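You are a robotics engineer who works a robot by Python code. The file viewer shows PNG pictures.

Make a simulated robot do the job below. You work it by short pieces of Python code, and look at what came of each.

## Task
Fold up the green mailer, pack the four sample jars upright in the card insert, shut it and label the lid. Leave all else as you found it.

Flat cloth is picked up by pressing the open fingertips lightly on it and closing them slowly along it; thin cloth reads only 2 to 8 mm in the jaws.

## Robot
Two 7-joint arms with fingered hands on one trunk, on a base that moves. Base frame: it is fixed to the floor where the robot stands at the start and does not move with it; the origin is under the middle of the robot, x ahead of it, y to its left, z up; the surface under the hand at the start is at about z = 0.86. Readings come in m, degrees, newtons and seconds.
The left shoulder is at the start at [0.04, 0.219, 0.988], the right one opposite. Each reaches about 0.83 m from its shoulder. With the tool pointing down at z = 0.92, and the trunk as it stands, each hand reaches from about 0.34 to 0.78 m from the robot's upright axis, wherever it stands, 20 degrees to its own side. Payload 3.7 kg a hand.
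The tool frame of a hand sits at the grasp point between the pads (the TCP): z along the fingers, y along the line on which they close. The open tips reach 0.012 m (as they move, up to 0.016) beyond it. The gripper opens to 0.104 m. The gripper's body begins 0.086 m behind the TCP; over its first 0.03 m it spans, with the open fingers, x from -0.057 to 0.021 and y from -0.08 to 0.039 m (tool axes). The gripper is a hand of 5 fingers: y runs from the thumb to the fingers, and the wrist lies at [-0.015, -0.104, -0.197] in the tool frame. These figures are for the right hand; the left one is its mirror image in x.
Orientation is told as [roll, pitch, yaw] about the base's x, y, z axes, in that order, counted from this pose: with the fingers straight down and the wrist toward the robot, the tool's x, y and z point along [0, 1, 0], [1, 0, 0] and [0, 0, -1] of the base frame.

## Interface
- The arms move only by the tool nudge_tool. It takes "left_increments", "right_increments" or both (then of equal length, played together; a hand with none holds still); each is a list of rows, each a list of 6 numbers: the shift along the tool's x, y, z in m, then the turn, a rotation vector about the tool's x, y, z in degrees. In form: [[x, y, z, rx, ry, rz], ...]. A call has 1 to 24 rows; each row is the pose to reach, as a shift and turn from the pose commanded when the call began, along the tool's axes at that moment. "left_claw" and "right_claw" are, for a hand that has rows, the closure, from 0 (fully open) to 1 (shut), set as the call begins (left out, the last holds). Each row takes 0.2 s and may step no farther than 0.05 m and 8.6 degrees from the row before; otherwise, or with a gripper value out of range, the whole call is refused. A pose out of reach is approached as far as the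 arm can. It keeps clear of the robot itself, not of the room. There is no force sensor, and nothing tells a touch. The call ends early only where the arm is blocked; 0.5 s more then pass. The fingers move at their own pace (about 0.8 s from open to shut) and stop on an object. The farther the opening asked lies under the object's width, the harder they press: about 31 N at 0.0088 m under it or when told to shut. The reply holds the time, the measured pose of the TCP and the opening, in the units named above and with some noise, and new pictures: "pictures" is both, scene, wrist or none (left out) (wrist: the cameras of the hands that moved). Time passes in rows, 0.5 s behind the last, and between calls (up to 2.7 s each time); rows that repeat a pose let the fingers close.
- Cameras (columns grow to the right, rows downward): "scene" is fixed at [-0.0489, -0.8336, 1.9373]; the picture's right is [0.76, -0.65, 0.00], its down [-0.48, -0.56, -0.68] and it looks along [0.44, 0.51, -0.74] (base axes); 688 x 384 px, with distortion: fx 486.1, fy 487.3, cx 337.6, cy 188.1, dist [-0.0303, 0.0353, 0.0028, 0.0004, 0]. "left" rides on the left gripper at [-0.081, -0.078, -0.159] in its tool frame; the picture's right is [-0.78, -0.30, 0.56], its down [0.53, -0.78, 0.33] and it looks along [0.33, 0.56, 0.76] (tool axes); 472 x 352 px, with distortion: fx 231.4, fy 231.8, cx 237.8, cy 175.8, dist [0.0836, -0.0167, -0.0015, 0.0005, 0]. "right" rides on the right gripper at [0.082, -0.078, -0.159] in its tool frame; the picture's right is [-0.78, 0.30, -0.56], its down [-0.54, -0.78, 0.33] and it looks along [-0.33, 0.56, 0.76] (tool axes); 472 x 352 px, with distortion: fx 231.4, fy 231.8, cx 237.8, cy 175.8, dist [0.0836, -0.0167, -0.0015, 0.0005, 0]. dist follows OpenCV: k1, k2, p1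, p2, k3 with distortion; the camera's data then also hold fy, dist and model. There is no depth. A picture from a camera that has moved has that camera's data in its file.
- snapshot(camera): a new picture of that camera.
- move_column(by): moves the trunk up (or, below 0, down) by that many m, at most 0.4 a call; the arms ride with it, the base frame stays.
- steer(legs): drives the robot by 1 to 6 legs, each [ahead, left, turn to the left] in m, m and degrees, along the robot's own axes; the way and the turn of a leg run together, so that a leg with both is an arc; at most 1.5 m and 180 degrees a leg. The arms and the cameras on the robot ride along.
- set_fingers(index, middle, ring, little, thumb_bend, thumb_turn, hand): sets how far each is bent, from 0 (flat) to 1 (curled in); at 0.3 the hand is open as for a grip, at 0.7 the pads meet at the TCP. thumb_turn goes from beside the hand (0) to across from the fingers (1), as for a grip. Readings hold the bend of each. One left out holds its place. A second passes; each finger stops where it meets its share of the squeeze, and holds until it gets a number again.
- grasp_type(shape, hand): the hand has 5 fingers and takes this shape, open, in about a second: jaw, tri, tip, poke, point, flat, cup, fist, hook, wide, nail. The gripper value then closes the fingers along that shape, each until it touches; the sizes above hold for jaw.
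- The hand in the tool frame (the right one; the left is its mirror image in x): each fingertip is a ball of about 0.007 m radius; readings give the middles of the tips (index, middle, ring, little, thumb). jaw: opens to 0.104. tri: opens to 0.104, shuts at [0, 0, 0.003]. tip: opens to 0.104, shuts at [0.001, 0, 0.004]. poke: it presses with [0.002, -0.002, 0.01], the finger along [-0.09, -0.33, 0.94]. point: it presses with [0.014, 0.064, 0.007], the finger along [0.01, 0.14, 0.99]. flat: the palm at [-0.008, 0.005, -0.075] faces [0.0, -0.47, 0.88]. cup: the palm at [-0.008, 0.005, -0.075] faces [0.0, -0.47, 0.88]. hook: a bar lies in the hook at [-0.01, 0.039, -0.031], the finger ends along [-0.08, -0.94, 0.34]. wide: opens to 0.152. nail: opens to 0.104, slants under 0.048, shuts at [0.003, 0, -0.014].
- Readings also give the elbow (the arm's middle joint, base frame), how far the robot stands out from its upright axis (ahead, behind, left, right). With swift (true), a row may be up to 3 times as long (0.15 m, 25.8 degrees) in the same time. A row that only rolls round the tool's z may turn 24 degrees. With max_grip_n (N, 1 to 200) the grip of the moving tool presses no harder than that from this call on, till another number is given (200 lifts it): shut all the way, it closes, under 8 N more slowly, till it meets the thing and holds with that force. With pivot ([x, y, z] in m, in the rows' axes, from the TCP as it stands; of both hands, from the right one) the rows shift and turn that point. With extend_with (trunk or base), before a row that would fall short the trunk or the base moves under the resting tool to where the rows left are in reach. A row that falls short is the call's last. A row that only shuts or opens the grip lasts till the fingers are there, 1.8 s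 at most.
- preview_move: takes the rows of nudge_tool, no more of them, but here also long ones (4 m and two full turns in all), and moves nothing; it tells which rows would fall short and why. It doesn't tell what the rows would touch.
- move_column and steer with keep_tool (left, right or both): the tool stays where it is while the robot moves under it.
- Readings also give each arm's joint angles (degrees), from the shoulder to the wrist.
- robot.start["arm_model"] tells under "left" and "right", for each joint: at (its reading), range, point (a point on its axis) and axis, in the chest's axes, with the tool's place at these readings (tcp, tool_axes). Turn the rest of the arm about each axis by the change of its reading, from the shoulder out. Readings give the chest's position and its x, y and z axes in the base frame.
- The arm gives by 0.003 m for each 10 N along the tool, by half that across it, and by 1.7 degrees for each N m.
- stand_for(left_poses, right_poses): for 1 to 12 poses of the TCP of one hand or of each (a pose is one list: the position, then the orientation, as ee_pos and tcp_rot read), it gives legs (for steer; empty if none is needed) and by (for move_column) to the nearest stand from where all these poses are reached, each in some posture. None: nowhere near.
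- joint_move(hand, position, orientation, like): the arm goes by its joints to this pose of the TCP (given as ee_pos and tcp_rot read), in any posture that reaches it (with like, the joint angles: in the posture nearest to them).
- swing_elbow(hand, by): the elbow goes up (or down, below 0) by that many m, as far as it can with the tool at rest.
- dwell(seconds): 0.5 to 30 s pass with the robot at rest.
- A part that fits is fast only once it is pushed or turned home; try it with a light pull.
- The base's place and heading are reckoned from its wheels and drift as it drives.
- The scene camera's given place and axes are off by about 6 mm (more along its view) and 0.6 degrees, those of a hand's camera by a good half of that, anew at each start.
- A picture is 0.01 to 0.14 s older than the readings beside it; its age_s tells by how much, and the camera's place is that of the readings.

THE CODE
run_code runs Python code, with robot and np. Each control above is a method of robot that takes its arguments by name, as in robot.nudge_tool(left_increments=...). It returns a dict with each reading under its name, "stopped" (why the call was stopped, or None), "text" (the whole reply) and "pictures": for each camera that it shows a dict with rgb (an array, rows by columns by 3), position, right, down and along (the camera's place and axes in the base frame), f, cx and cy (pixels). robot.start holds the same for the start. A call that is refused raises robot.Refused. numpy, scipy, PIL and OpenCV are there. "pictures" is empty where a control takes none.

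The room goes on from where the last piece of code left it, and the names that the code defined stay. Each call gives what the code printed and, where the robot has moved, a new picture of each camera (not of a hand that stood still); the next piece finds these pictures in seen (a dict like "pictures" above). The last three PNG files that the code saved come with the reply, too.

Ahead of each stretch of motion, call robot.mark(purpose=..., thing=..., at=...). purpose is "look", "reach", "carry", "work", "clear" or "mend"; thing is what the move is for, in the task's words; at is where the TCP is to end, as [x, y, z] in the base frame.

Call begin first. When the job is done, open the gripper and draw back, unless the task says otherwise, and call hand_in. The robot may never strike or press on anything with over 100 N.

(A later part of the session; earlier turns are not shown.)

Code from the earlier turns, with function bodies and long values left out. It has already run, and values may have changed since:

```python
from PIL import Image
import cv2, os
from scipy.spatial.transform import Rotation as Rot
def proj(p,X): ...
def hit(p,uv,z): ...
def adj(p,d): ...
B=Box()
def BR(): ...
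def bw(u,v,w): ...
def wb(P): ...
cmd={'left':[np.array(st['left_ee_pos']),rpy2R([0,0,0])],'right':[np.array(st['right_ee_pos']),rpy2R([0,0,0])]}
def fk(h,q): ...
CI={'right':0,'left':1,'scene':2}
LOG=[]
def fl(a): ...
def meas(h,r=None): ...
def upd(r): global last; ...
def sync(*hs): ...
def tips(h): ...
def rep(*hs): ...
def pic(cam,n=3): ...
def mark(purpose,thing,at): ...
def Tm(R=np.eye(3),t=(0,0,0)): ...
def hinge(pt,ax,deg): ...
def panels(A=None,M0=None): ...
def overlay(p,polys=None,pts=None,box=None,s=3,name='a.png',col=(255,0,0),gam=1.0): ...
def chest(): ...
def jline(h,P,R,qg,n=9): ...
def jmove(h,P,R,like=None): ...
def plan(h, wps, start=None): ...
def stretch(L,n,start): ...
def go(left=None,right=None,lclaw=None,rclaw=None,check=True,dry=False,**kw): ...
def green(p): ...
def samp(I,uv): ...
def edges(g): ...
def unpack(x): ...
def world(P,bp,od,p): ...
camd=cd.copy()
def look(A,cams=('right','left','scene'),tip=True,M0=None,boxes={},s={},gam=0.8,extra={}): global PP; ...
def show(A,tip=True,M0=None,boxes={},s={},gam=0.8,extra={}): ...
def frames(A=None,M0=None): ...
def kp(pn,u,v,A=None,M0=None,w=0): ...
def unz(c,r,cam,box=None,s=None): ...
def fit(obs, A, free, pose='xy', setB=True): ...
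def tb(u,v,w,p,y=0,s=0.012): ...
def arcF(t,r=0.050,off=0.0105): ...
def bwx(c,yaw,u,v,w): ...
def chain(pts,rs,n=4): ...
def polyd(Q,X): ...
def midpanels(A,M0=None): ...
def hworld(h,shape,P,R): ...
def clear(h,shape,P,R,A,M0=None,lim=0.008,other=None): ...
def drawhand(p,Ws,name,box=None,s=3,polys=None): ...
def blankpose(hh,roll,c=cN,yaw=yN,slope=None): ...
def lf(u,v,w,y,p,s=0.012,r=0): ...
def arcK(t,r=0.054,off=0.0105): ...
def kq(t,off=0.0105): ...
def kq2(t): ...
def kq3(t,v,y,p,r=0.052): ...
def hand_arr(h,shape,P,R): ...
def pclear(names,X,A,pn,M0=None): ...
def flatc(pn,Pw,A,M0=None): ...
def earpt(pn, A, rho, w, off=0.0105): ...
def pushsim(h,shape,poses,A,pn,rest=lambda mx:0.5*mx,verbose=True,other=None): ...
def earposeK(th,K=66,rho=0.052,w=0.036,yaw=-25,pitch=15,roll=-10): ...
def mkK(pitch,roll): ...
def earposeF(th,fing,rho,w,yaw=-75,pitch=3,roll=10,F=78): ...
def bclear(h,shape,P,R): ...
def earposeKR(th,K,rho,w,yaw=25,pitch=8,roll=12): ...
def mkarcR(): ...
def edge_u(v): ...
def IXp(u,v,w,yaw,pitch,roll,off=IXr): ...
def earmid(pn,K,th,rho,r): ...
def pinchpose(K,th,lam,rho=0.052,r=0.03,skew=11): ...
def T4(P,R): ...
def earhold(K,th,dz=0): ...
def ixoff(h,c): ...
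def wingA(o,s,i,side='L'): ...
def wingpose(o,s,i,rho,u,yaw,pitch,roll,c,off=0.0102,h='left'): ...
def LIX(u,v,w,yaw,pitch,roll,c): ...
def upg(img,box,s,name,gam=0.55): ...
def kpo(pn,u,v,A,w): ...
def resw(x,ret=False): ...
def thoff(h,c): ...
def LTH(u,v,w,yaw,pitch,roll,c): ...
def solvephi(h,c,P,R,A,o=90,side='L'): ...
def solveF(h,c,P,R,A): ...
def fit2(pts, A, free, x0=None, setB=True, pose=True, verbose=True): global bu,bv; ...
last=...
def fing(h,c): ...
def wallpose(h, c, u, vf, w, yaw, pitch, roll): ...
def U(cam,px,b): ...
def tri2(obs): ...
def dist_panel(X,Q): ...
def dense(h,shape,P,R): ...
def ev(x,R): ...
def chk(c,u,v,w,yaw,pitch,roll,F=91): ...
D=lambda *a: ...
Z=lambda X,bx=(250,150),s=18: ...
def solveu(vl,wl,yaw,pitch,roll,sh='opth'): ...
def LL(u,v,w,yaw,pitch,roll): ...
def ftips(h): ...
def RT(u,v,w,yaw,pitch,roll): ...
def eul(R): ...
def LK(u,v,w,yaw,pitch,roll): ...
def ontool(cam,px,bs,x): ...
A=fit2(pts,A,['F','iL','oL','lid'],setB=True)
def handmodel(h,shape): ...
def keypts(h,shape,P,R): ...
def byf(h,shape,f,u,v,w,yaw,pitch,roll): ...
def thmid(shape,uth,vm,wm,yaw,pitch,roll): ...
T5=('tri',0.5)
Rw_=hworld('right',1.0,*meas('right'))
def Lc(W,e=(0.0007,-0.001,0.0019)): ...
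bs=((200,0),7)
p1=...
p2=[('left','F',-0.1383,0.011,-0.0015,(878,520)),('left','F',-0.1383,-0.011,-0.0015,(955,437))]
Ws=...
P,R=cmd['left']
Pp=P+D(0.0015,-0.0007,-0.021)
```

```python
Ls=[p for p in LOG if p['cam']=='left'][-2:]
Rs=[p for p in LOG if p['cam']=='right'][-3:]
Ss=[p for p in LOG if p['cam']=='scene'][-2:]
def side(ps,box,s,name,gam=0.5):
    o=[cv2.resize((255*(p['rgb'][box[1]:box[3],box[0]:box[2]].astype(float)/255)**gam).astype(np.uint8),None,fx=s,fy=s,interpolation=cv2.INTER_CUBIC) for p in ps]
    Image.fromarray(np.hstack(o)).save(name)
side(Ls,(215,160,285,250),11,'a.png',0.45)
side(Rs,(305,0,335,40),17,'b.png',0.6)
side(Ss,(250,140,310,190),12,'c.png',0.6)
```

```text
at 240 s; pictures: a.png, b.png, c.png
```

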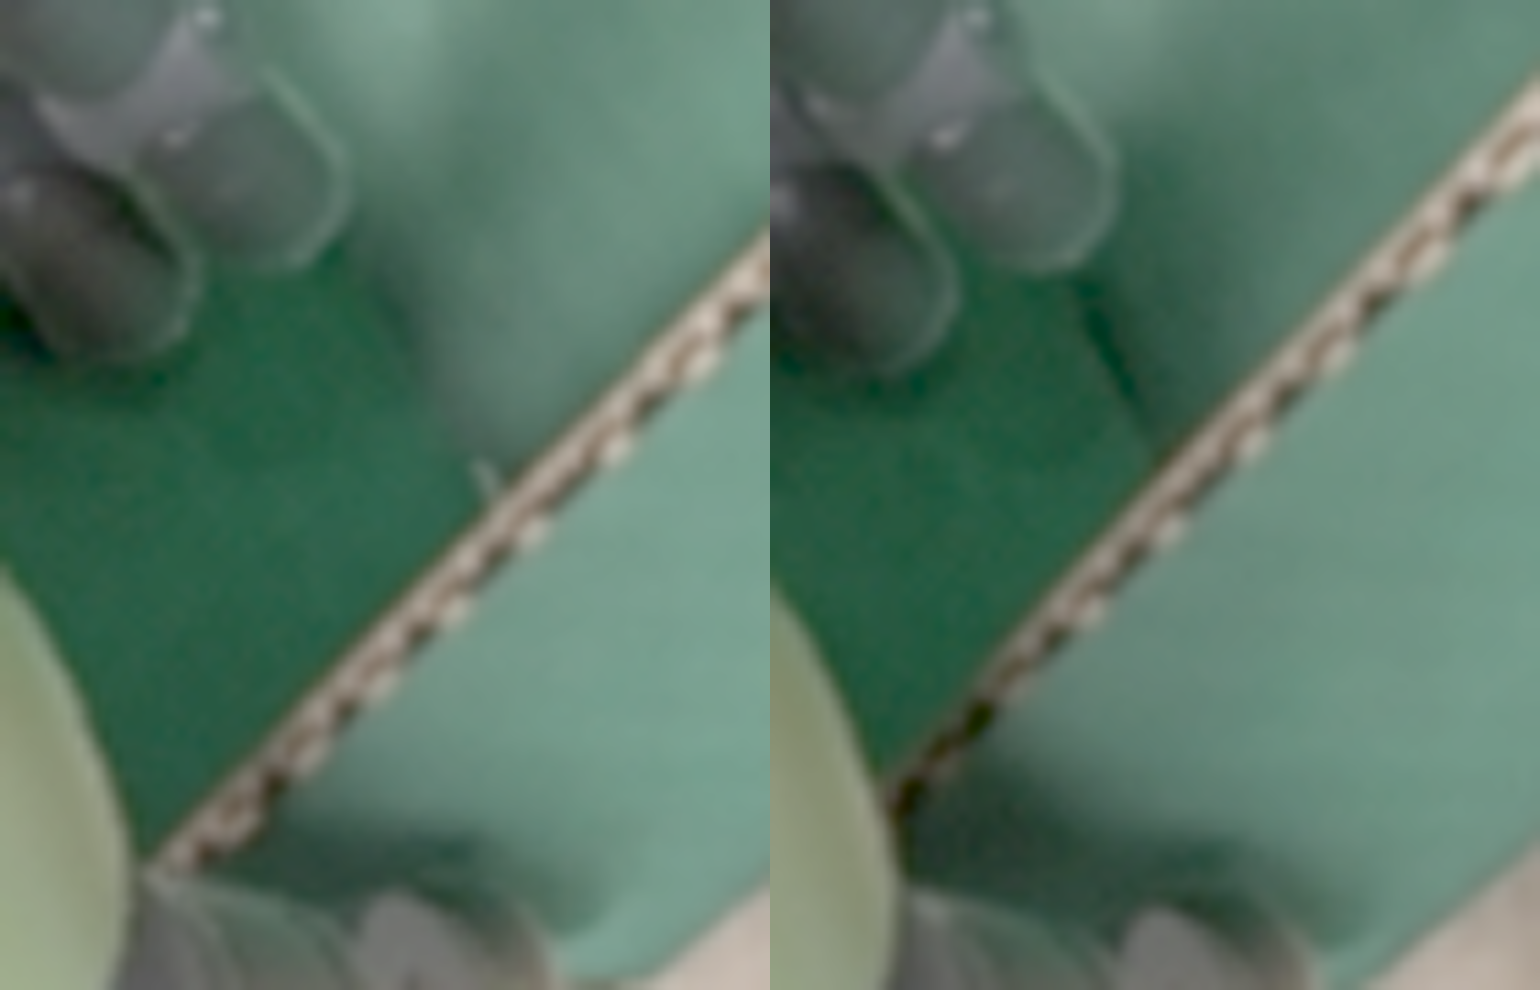

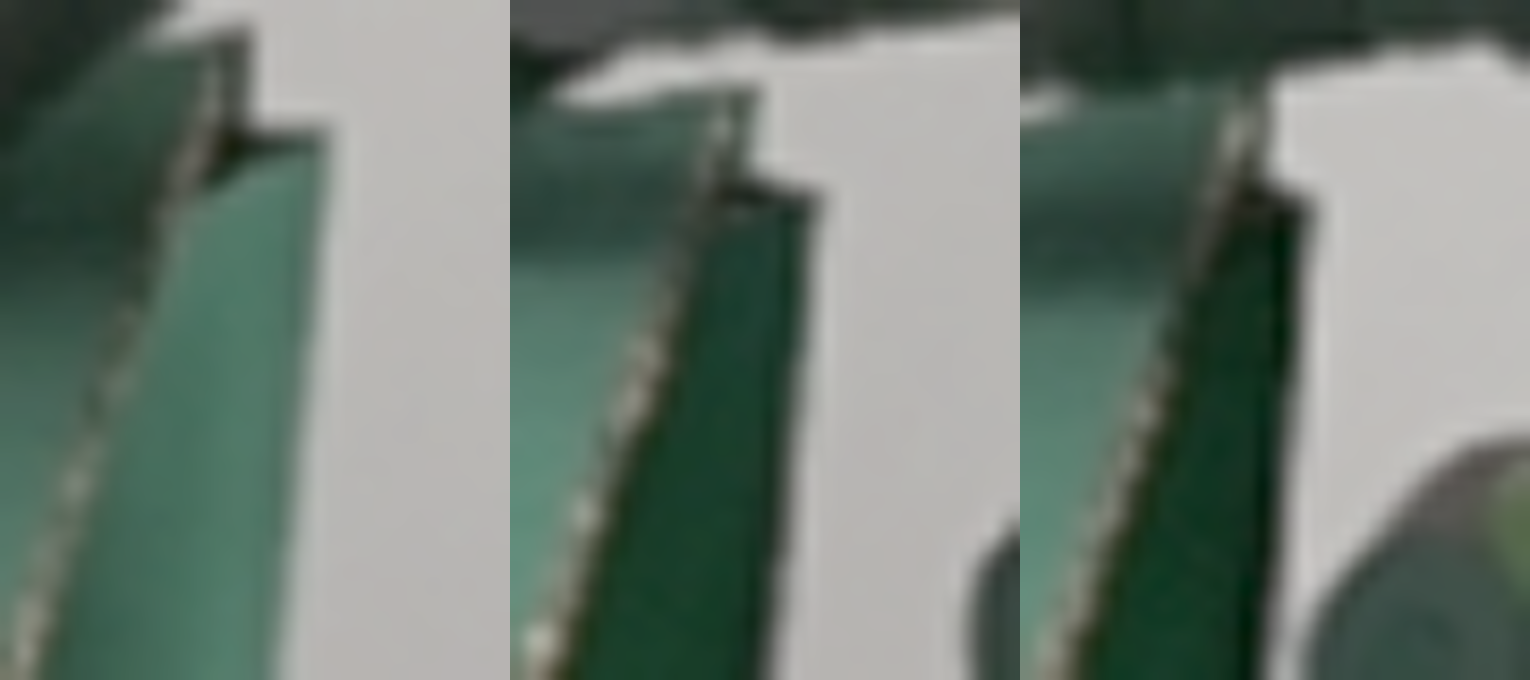

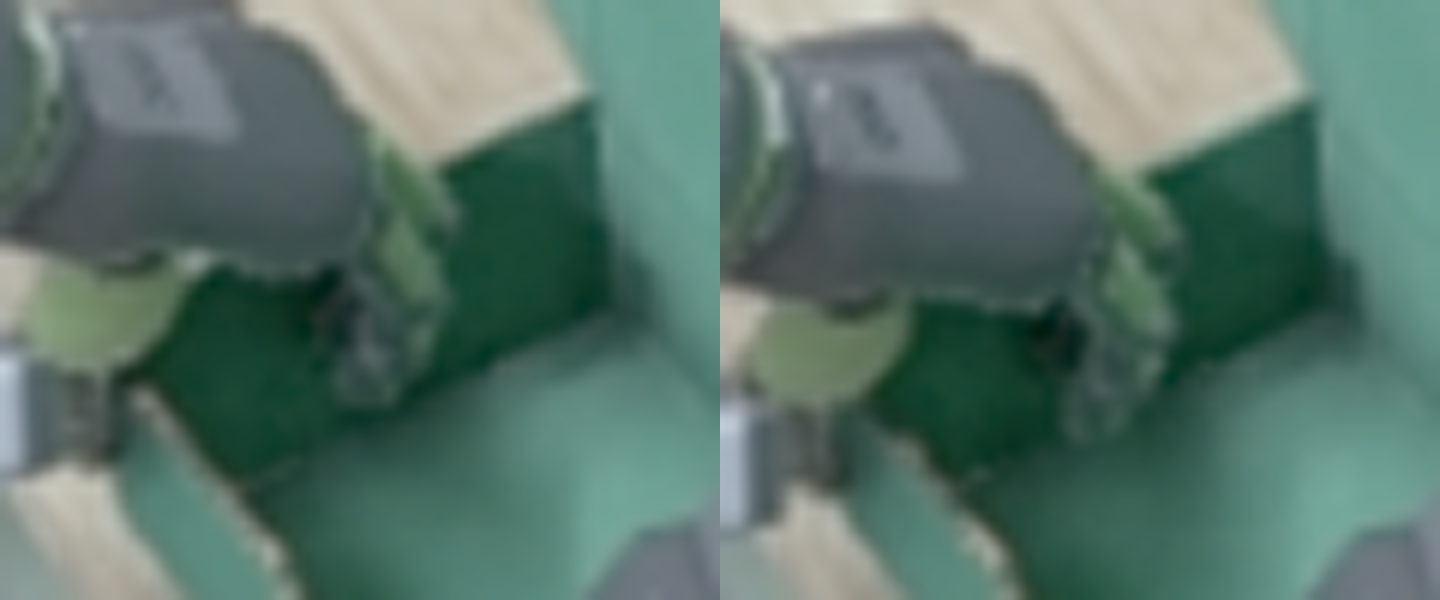

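```python
def onw(p,px,bs,w):
    return np.round(wb(hit(adj(p,camd[CI[p['cam']]]),unz(px[0],px[1],p['cam'],*bs),B.c[2]+w)),4)
b_=((215,160),11)
for w in (0.0,0.002,0.004):
    print('before',w,[onw(Ls[0],q,b_,w) for q in ((400,335),(440,410),(478,468))])
for w in (0.0,0.001):
    print('after',w,[onw(Ls[1],q,b_,w) for q in ((305,295),(335,350),(370,420))])
# references: base/back wall crease and front wall top edge
for p,q in zip(Ls,(((760,335),(900,130)),((760,300),(900,110)))):
    print([onw(p,x,((0,0),3),0) for x in q])
```

```text
before 0.0 [array([-0.006 ,  0.0953,  0.    ]), array([-0.0158,  0.0956,  0.    ]), array([-0.0237,  0.0952,  0.    ])]
before 0.002 [array([-0.0075,  0.094 ,  0.002 ]), array([-0.0172,  0.0944,  0.002 ]), array([-0.025,  0.094,  0.002])]
before 0.004 [array([-0.009 ,  0.0928,  0.004 ]), array([-0.0186,  0.0932,  0.004 ]), array([-0.0263,  0.0928,  0.004 ])]
after 0.0 [array([0.0005, 0.0956, 0.    ]), array([-0.0071,  0.0955,  0.    ]), array([-0.0161,  0.0957,  0.    ])]
after 0.001 [array([-0.0004,  0.0949,  0.001 ]), array([-0.0079,  0.0948,  0.001 ]), array([-0.0169,  0.0951,  0.001 ])]
[array([0.0693, 0.0374, 0.    ]), array([ 0.072 , -0.0443,  0.    ])]
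[array([0.0734, 0.0255, 0.    ]), array([ 0.0693, -0.0483,  0.    ])]
at 240 s; pictures: none, as the robot has not moved
```

```python
z3=((0,0),3)
side(Ls,(280,110,350,175),11,'a.png',0.7)
print('before',[onw(Ls[0],q,z3,0.0668) for q in ((918,488),(1017,398))],onw(Ls[0],(1357,12),z3,0))
print('after',[onw(Ls[1],q,z3,0.0668) for q in ((883,482),(983,385))])
p=PP['scene']
print([np.round(wb(hit(p,unz(q[0],q[1],'scene',(250,140),12),B.c[2]+w)),4) for q,w in (((250,492),0),((400,405),0),((600,315),0),((590,98),0.0715),((450,165),0.0715))])
```

```text
before [array([-0.0732,  0.012 ,  0.0668]), array([-0.0749, -0.0113,  0.0668])] [-0.0273 -0.1038  0.    ]
after [array([-0.0746,  0.0115,  0.0668]), array([-0.0761, -0.0116,  0.0668])]
[array([-0.04  ,  0.0943,  0.    ]), array([0.0063, 0.0983, 0.    ]), array([0.065 , 0.0957, 0.    ]), array([0.0691, 0.099 , 0.0715]), array([0.0281, 0.0989, 0.0715])]
at 240 s; pictures: a.png
```

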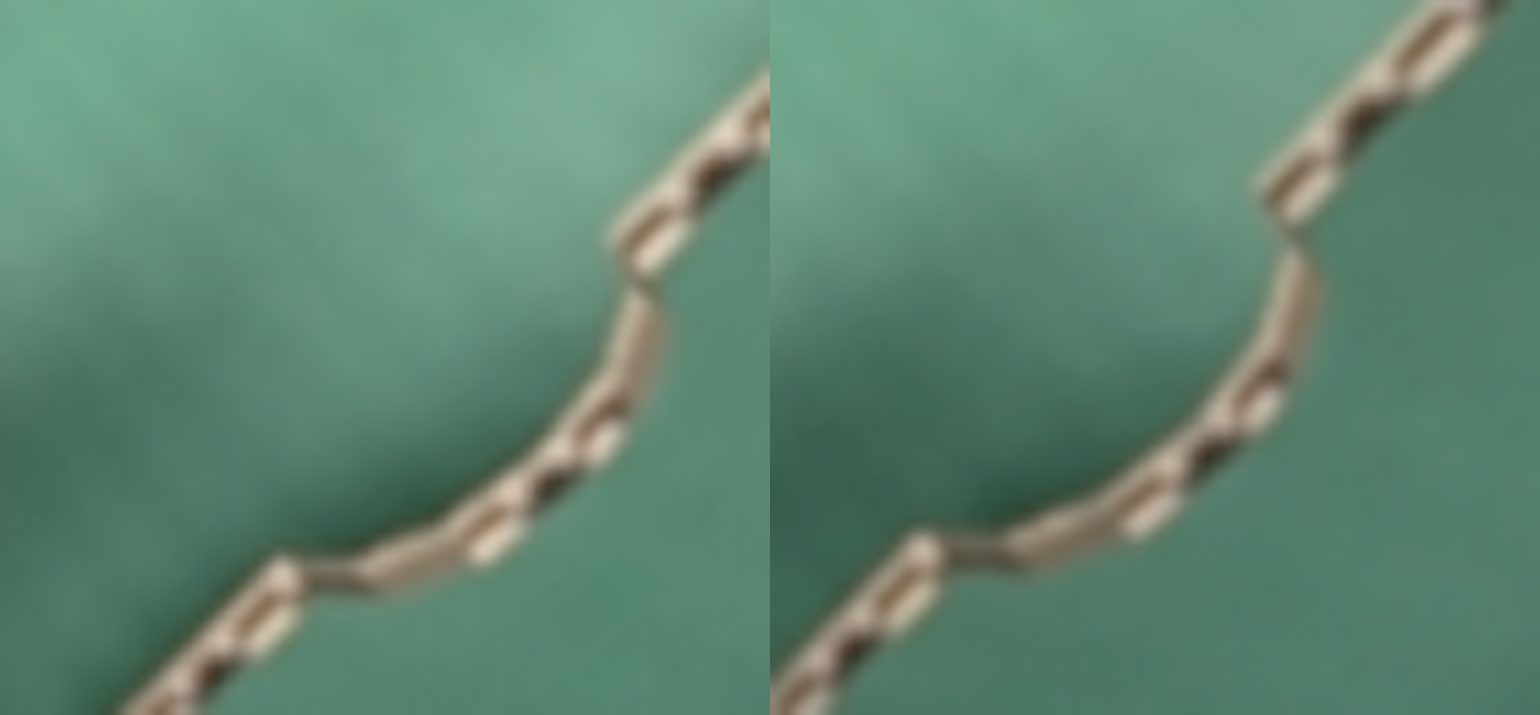

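```python
P,R=cmd['left']
kn=np.array([0.027,0.031,-0.026])
Kp=P+R@kn
R2=Rot.from_rotvec(BR()[:,0]*np.radians(2.7)).as_matrix()@R
P2=Kp+D(0,0.0022,0.001)-R2@kn
print(eul(R2),keypts('left',T5,P,R),keypts('left',T5,P2,R2))
mark('work','left inner wall of the mailer (press it out against the ears)',P2)
go(left=[(P2,R2,3)])
print(last['left_fingertips']); print(keypts('left',T5,*meas('left')))
look(A,boxes={'scene':(230,100,370,280),'right':(200,0,400,160)},s={'scene':5,'right':7},gam=0.6)
Ls=[p for p in LOG if p['cam']=='left'][-2:]
Rs=[p for p in LOG if p['cam']=='right'][-3:]
Ss=[p for p in LOG if p['cam']=='scene'][-2:]
side(Ls,(215,160,285,250),11,'a.png',0.45)
side(Rs,(305,0,335,40),17,'b.png',0.6)
side(Ss,(250,140,310,190),12,'c.png',0.6)
```

```text
[-7.9 -1.4 16.7] {'th': [-0.0788, 0.0952, 0.0231], 'ix': [-0.0146, 0.0784, 0.019], 'mid': [-0.0122, 0.0947, 0.0231], 'rpip': [-0.0118, 0.103, 0.0654], 'rdip': [-0.0396, 0.1062, 0.0646]} {'th': [-0.0788, 0.099, 0.0237], 'ix': [-0.0146, 0.0824, 0.0188], 'mid': [-0.0122, 0.0985, 0.0236], 'rpip': [-0.0118, 0.1048, 0.0663], 'rdip': [-0.0396, 0.108, 0.0657]}
left tcp [0.4446 0.0521 0.8983] box [-0.0446  0.0869  0.0372] err mm [ 1.  -6.7 11.5] deg [ 0.3 -1.7 -0.2] gap 0.0515 bend [0.5, 0.49, 0.95, 0.96, 0.52, 0.99] q [  65   14  -65  100   25 -108   52]
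[[-0.0094, 0.0328, 0.0034], [0.0079, 0.0341, 0.0041], [0.0247, -0.0069, -0.0538], [0.0372, -0.0078, -0.0617], [-0.0019, -0.0324, 0.0027]]
{'th': [-0.0777, 0.0925, 0.0342], 'ix': [-0.0134, 0.0757, 0.0311], 'mid': [-0.0111, 0.0917, 0.0362], 'rpip': [-0.012, 0.0978, 0.0788], 'rdip': [-0.0398, 0.1011, 0.0774]}
at 241 s; pictures: scene, a.png, b.png, c.png
```

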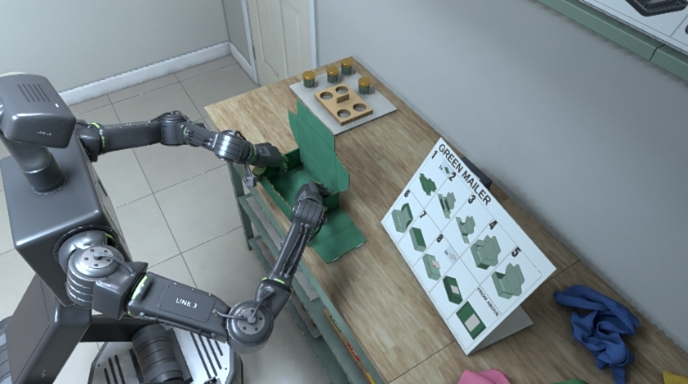

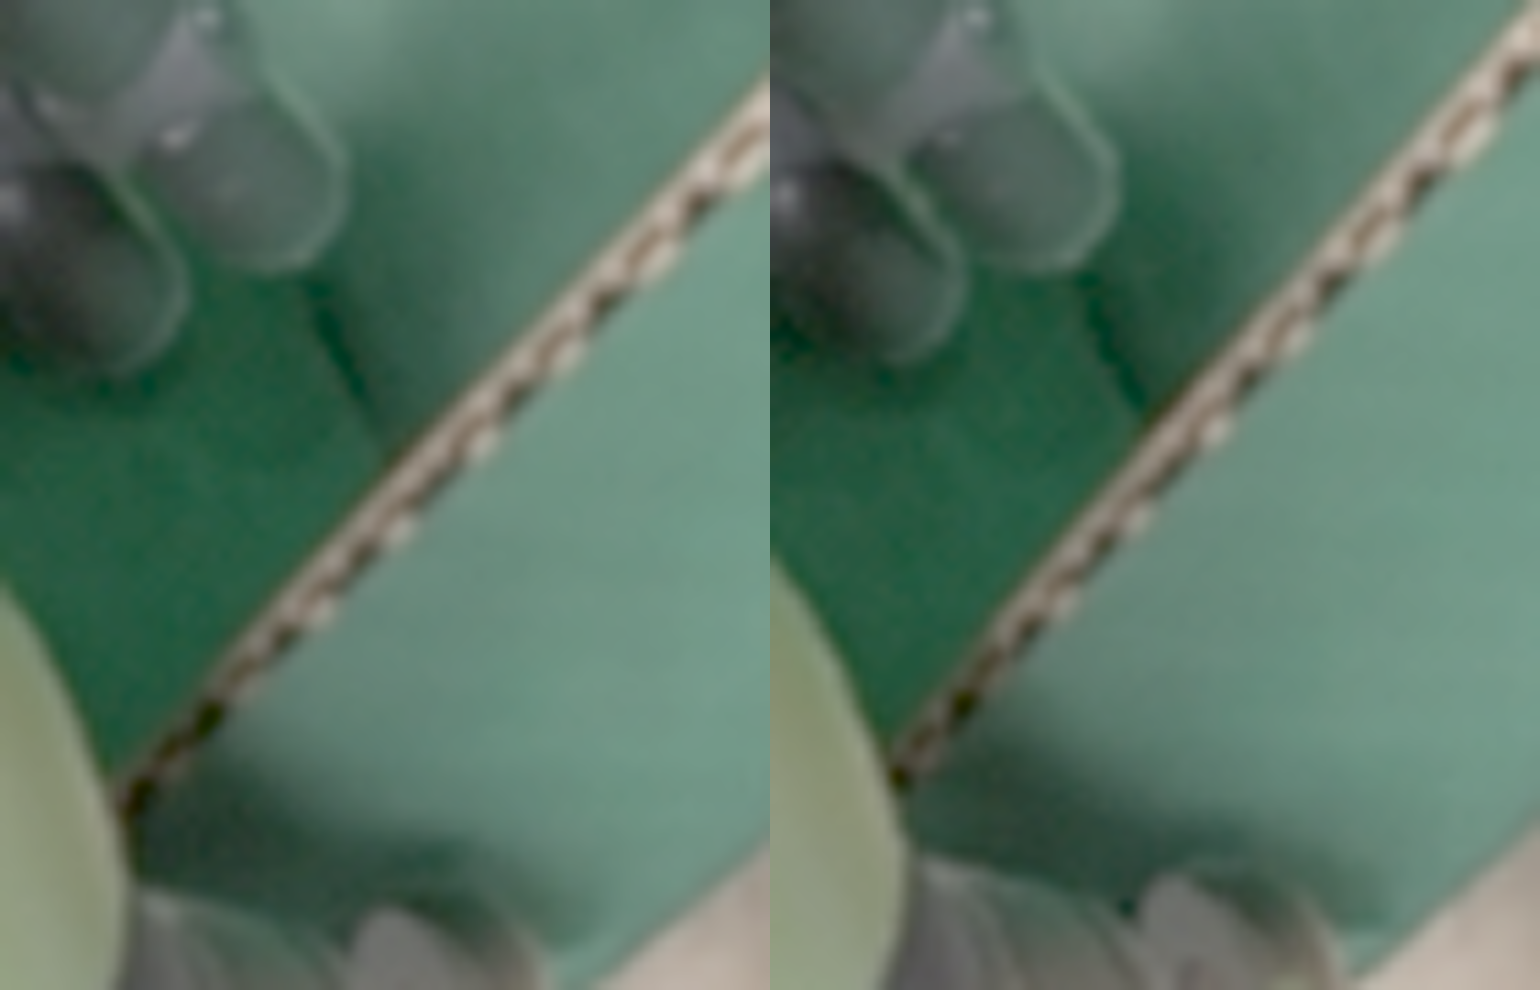

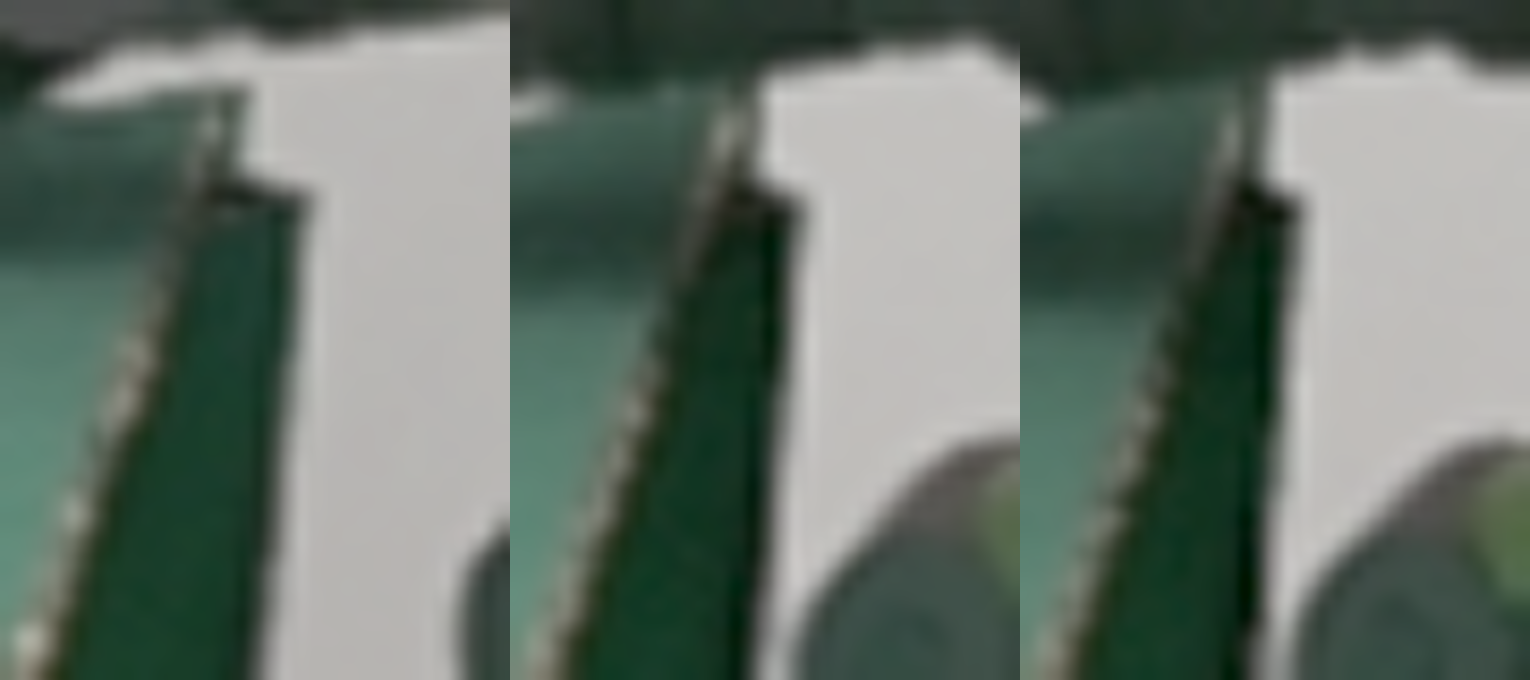

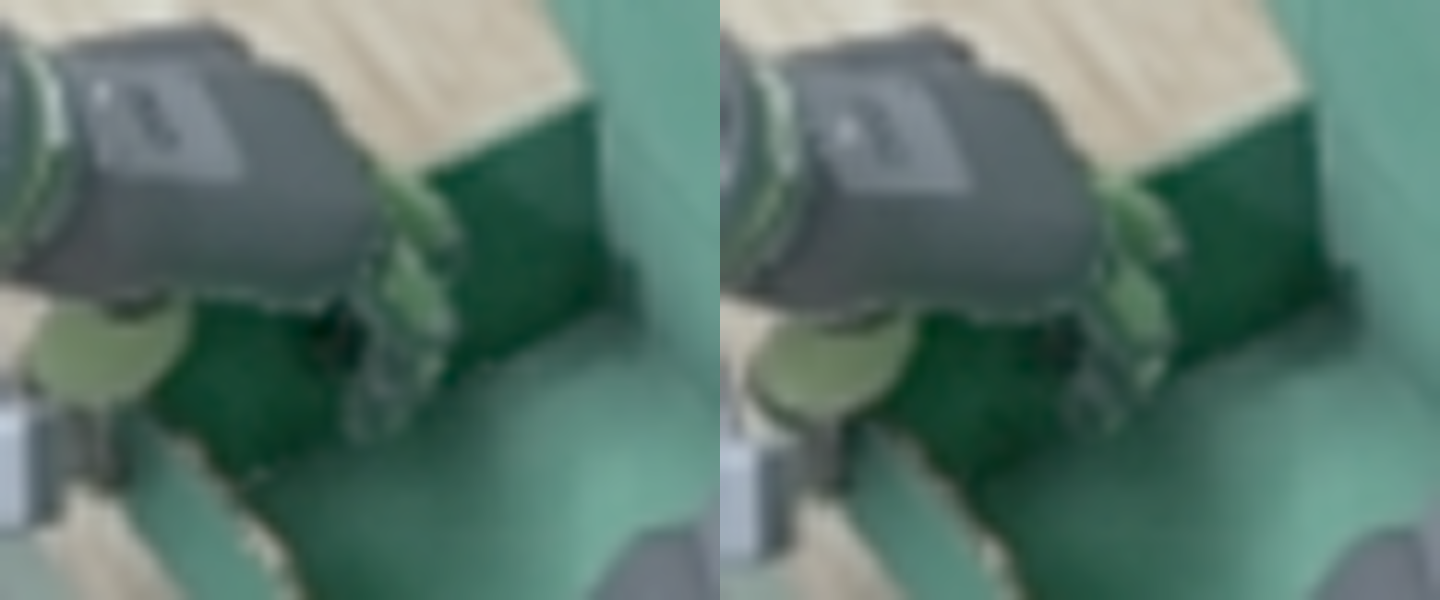

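```python
Wq=[thmid(T5,-0.0785,0.0925,0.028,-8,-1,13)+(1,),thmid(T5,-0.0785,0.088,0.037,-8,-1,13)+(1,),thmid(T5,-0.078,0.086,0.047,-8,-1,13)+(1,)]
mark('work','left inner wall of the mailer (check that the tabs hold)',Wq[-1][0])
go(left=Lc(Wq))
print(keypts('left',T5,*meas('left')))
look(A,boxes={'scene':(230,100,370,280),'right':(200,0,400,160)},s={'scene':5,'right':7},gam=0.6)
Ls=[p for p in LOG if p['cam']=='left'][-2:]
Rs=[p for p in LOG if p['cam']=='right'][-3:]
Ss=[p for p in LOG if p['cam']=='scene'][-2:]
side(Ls,(215,160,285,250),11,'a.png',0.45)
side(Rs,(305,0,335,40),17,'b.png',0.6)
side(Ss,(250,140,310,190),12,'c.png',0.6)
```

```text
left tcp [0.4452 0.0451 0.9088] box [-0.0434  0.0799  0.0477] err mm [ 2.2 -2.1  0.1] deg [ 0.2 -0.2 -0.3] gap 0.0515 bend [0.5, 0.5, 0.95, 0.96, 0.51, 1.0] q [  66   14  -62   99   28 -107   52]
{'th': [-0.0765, 0.0854, 0.0452], 'ix': [-0.0123, 0.0683, 0.0415], 'mid': [-0.0099, 0.0847, 0.0454], 'rpip': [-0.0096, 0.0935, 0.0875], 'rdip': [-0.0374, 0.0968, 0.0867]}
at 242 s; pictures: scene, left, a.png, b.png, c.png
```

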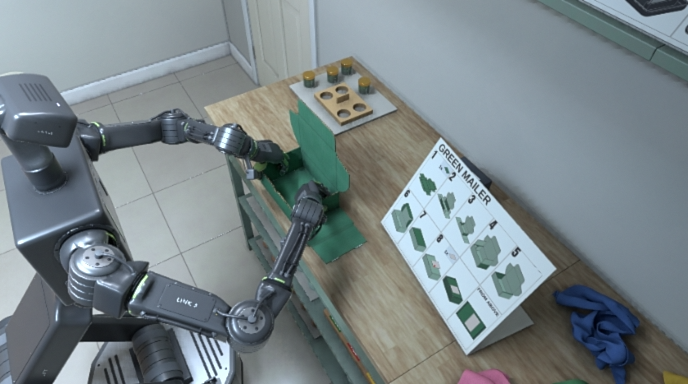

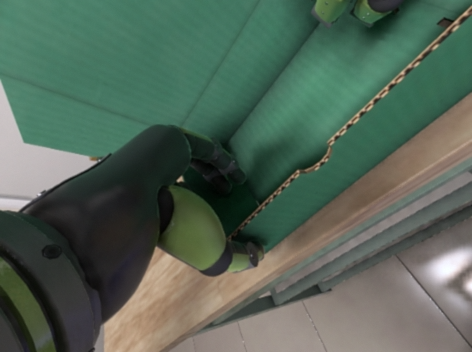

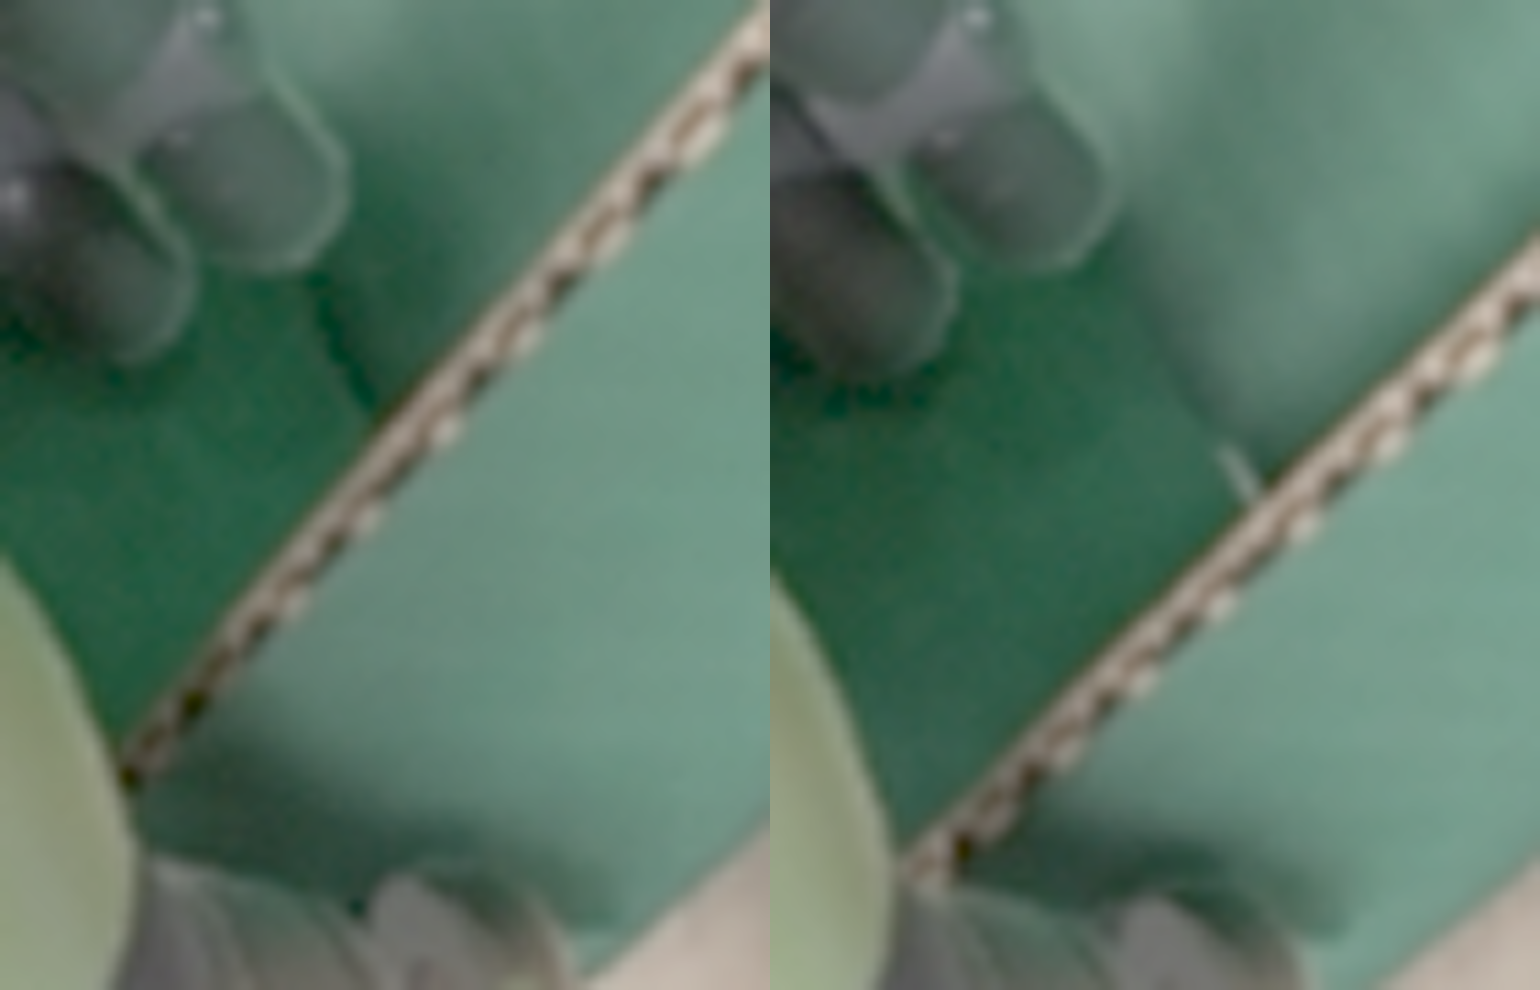

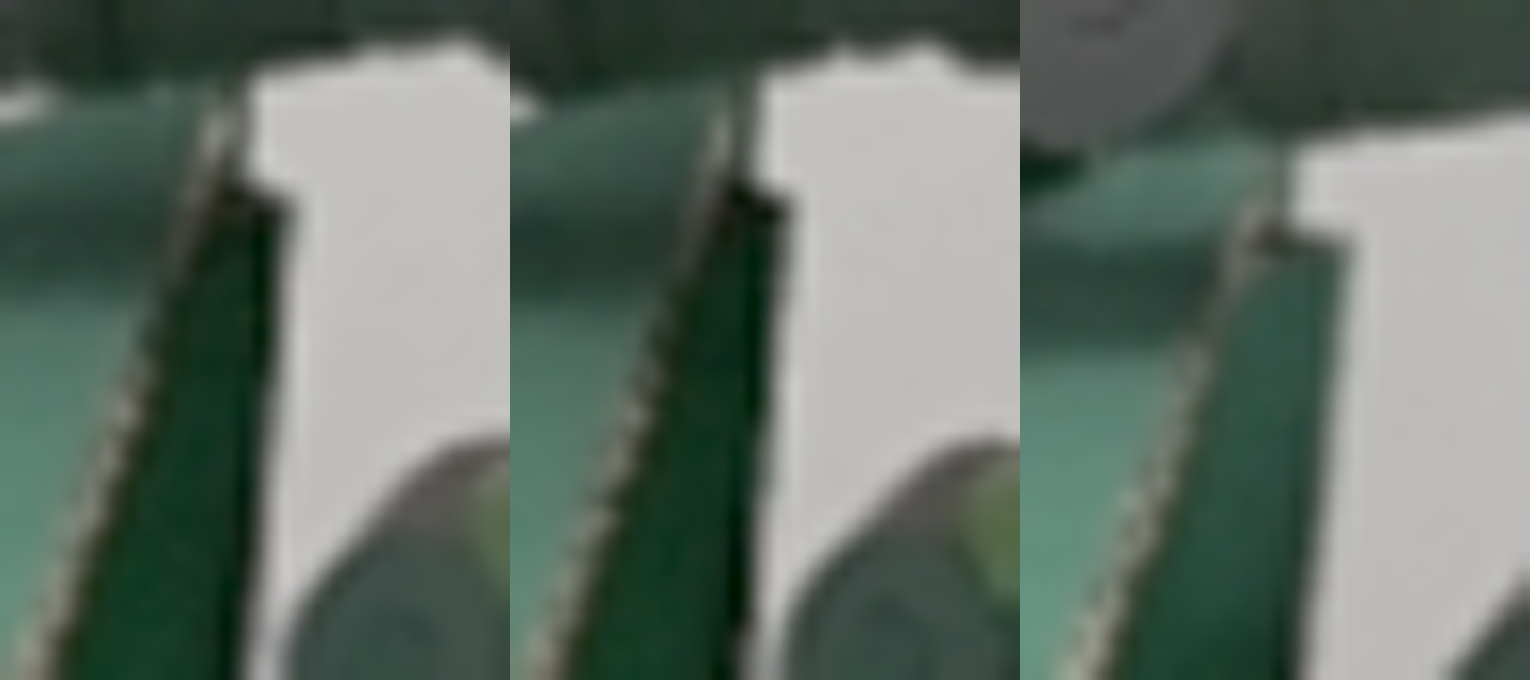

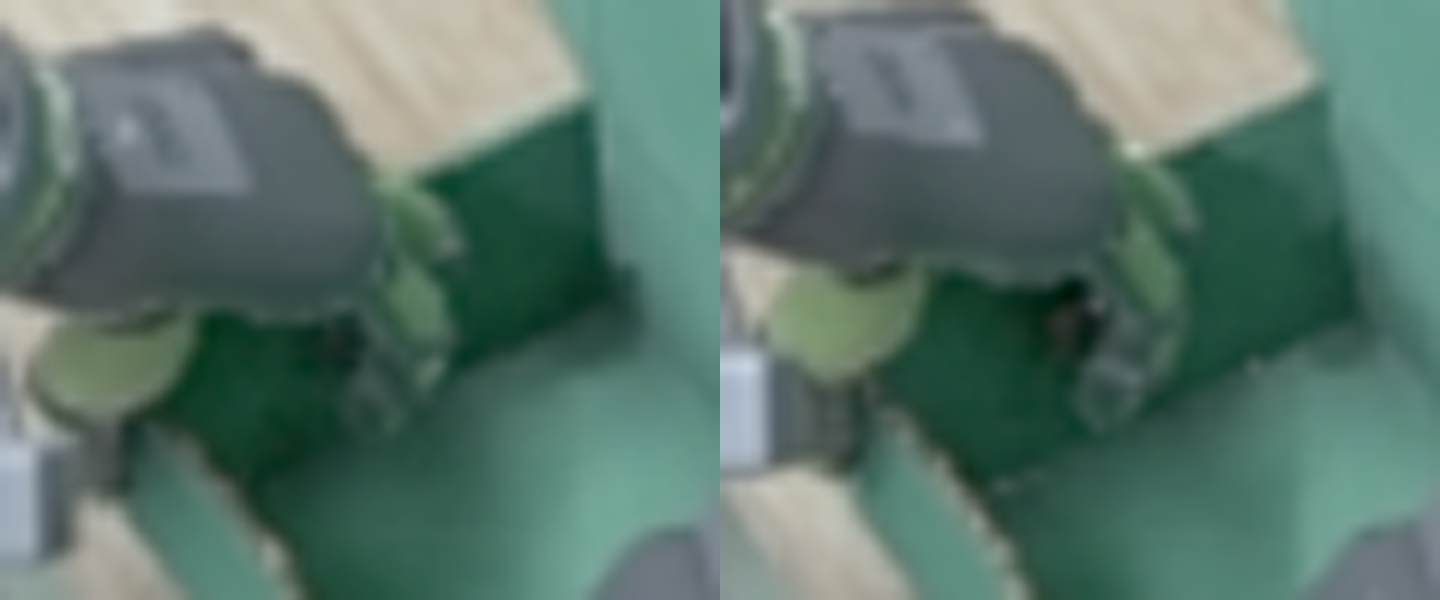

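```python
Ls=[p for p in LOG if p['cam']=='left'][-4:]
Rs=[p for p in LOG if p['cam']=='right'][-5:]
Ss=[p for p in LOG if p['cam']=='scene'][-4:]
print([p['clock'] for p in Ls],[p['clock'] for p in Rs])
for w in (0.0,0.003):
    print('press2',w,[onw(Ls[2],q,b_,w) for q in ((308,295),(338,350),(365,405))])
for w in (0.003,0.006): print('eased',w,[onw(Ls[3],q,b_,w) for q in ((400,375),(450,455),(480,495))])
# rectified views of the inner wall's face plane from the left and scene cameras
def rect(p,O,e1,e2,a,b,res=0.0002,gam=0.45):
    p=adj(p,camd[CI[p['cam']]])
    aa=np.arange(a[0],a[1],res); bb=np.arange(b[1],b[0],-res)
    X=O+aa[None,:,None]*e1+bb[:,None,None]*e2
    uv=proj(p,X.reshape(-1,3)).reshape(len(bb),len(aa),2).astype(np.float32)
    im=cv2.remap(p['rgb'],uv[...,0],uv[...,1],cv2.INTER_CUBIC)
    return (255*(im/255.)**gam).astype(np.uint8)
eu,ev,ew=BR().T
o=[]
for p in Ss:
    im=rect(p,bw(0,0,0),eu,ev,(-0.08,0.08),(0.07,0.125),res=0.0002).astype(float)
    im=np.clip((im-60)*2.2,0,255).astype(np.uint8).copy()
    for v in (0.09,0.10,0.11): y=int((0.125-v)/0.0002); im[y,::8]=(255,0,0)
    o.append(im)
Image.fromarray(np.vstack(o)).save('a.png')
o=[]
for p in Ls:
    im=rect(p,bw(0,0,0),eu,ev,(-0.04,0.08),(0.07,0.125),res=0.0002).astype(float)
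    im=np.clip((im-50)*2.0,0,255).astype(np.uint8).copy()
    for v in (0.09,0.10,0.11): y=int((0.125-v)/0.0002); im[y,::8]=(255,0,0)
    o.append(im)
Image.fromarray(np.vstack(o)).save('b.png')
```

```text
[237.9, 239.2, 241.1, 242.2] [236.2, 237.9, 239.2, 241.1, 242.2]
press2 0.0 [array([0.0007, 0.0993, 0.    ]), array([-0.0069,  0.0993,  0.    ]), array([-0.0139,  0.0996,  0.    ])]
press2 0.003 [array([-0.002 ,  0.0971,  0.003 ]), array([-0.0095,  0.0971,  0.003 ]), array([-0.0164,  0.0974,  0.003 ])]
eased 0.003 [array([-0.0096,  0.0872,  0.003 ]), array([-0.0202,  0.0869,  0.003 ]), array([-0.0257,  0.0862,  0.003 ])]
eased 0.006 [array([-0.0117,  0.0854,  0.006 ]), array([-0.0222,  0.0851,  0.006 ]), array([-0.0276,  0.0844,  0.006 ])]
at 242 s; pictures: a.png, b.png
```

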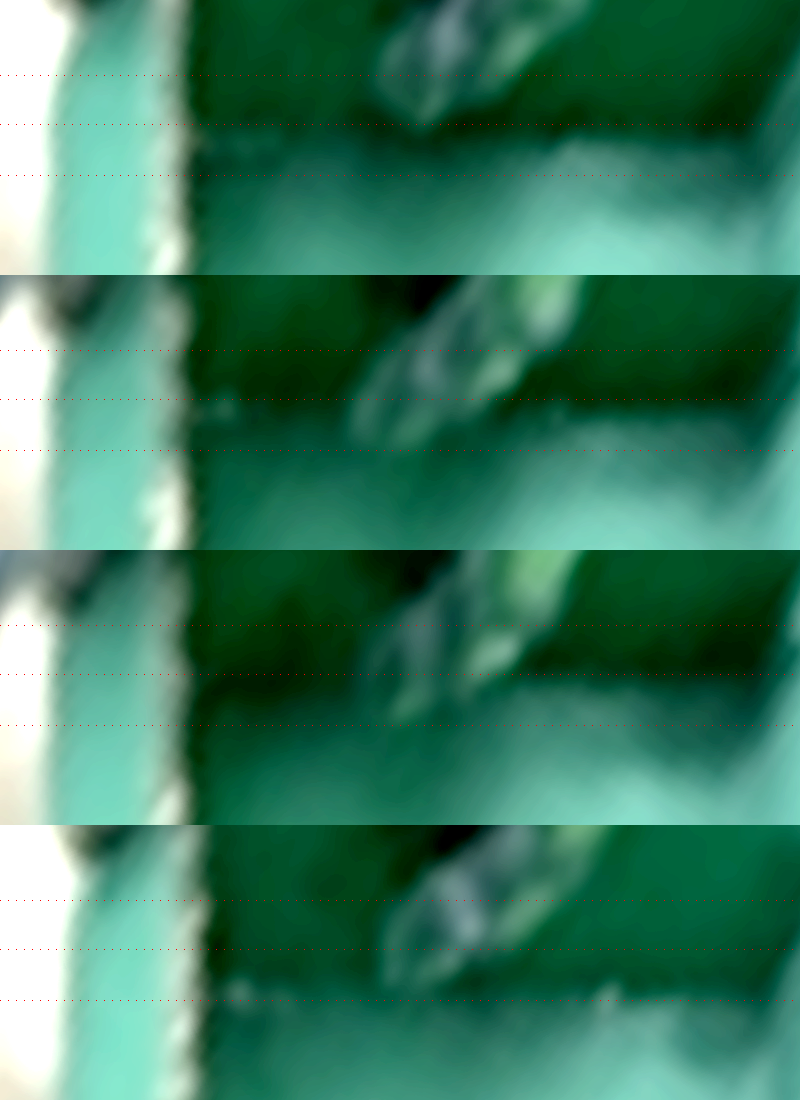

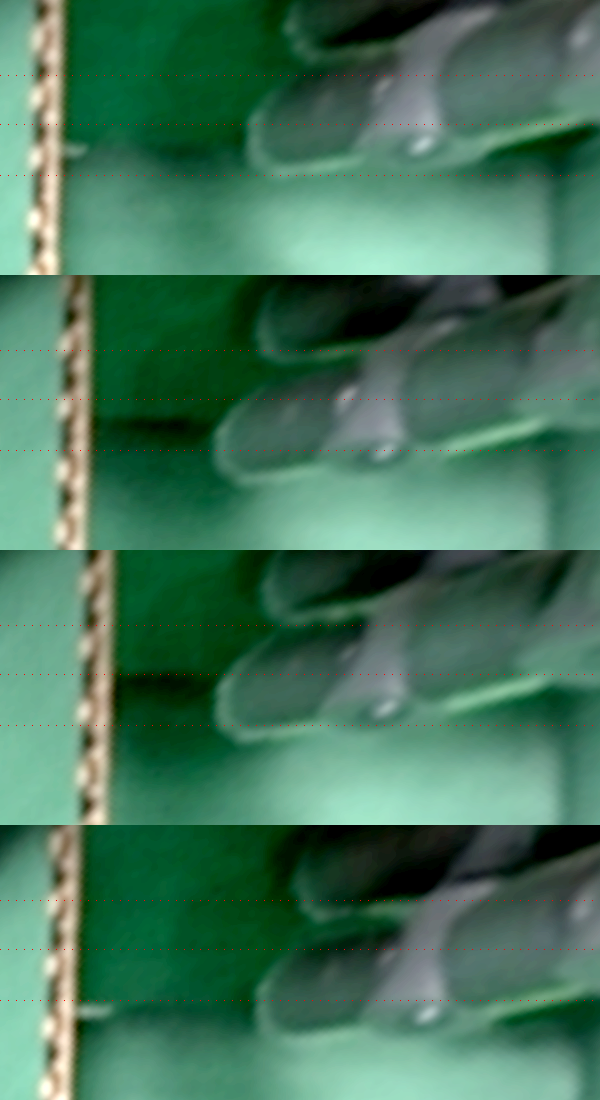

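```python
A.update(F=90,oL=90,sL=50,iL=115)
show(A,boxes={'scene':(230,100,370,280),'right':(200,0,400,160)},s={'scene':5,'right':7},gam=0.6)
rep()
```

```text
left tcp [0.4452 0.0451 0.9088] box [-0.0434  0.0799  0.0477] err mm [ 2.2 -2.1  0.1] deg [ 0.2 -0.2 -0.3] gap 0.0515 bend [0.5, 0.5, 0.95, 0.96, 0.51, 1.0] q [  66   14  -62   99   28 -107   52]
right tcp [ 0.4904 -0.1377  0.8904] box [ 0.018  -0.0981  0.0293] err mm [0.2 1.3 6.3] deg [ 0.  -0.3  0. ] gap 0.0 bend [0.71, 0.71, 0.72, 0.72, 0.68, 1.0] q [ 66  45 -68  90  90 -43 -78]
at 242 s; pictures: a.png, b.png, c.png
```

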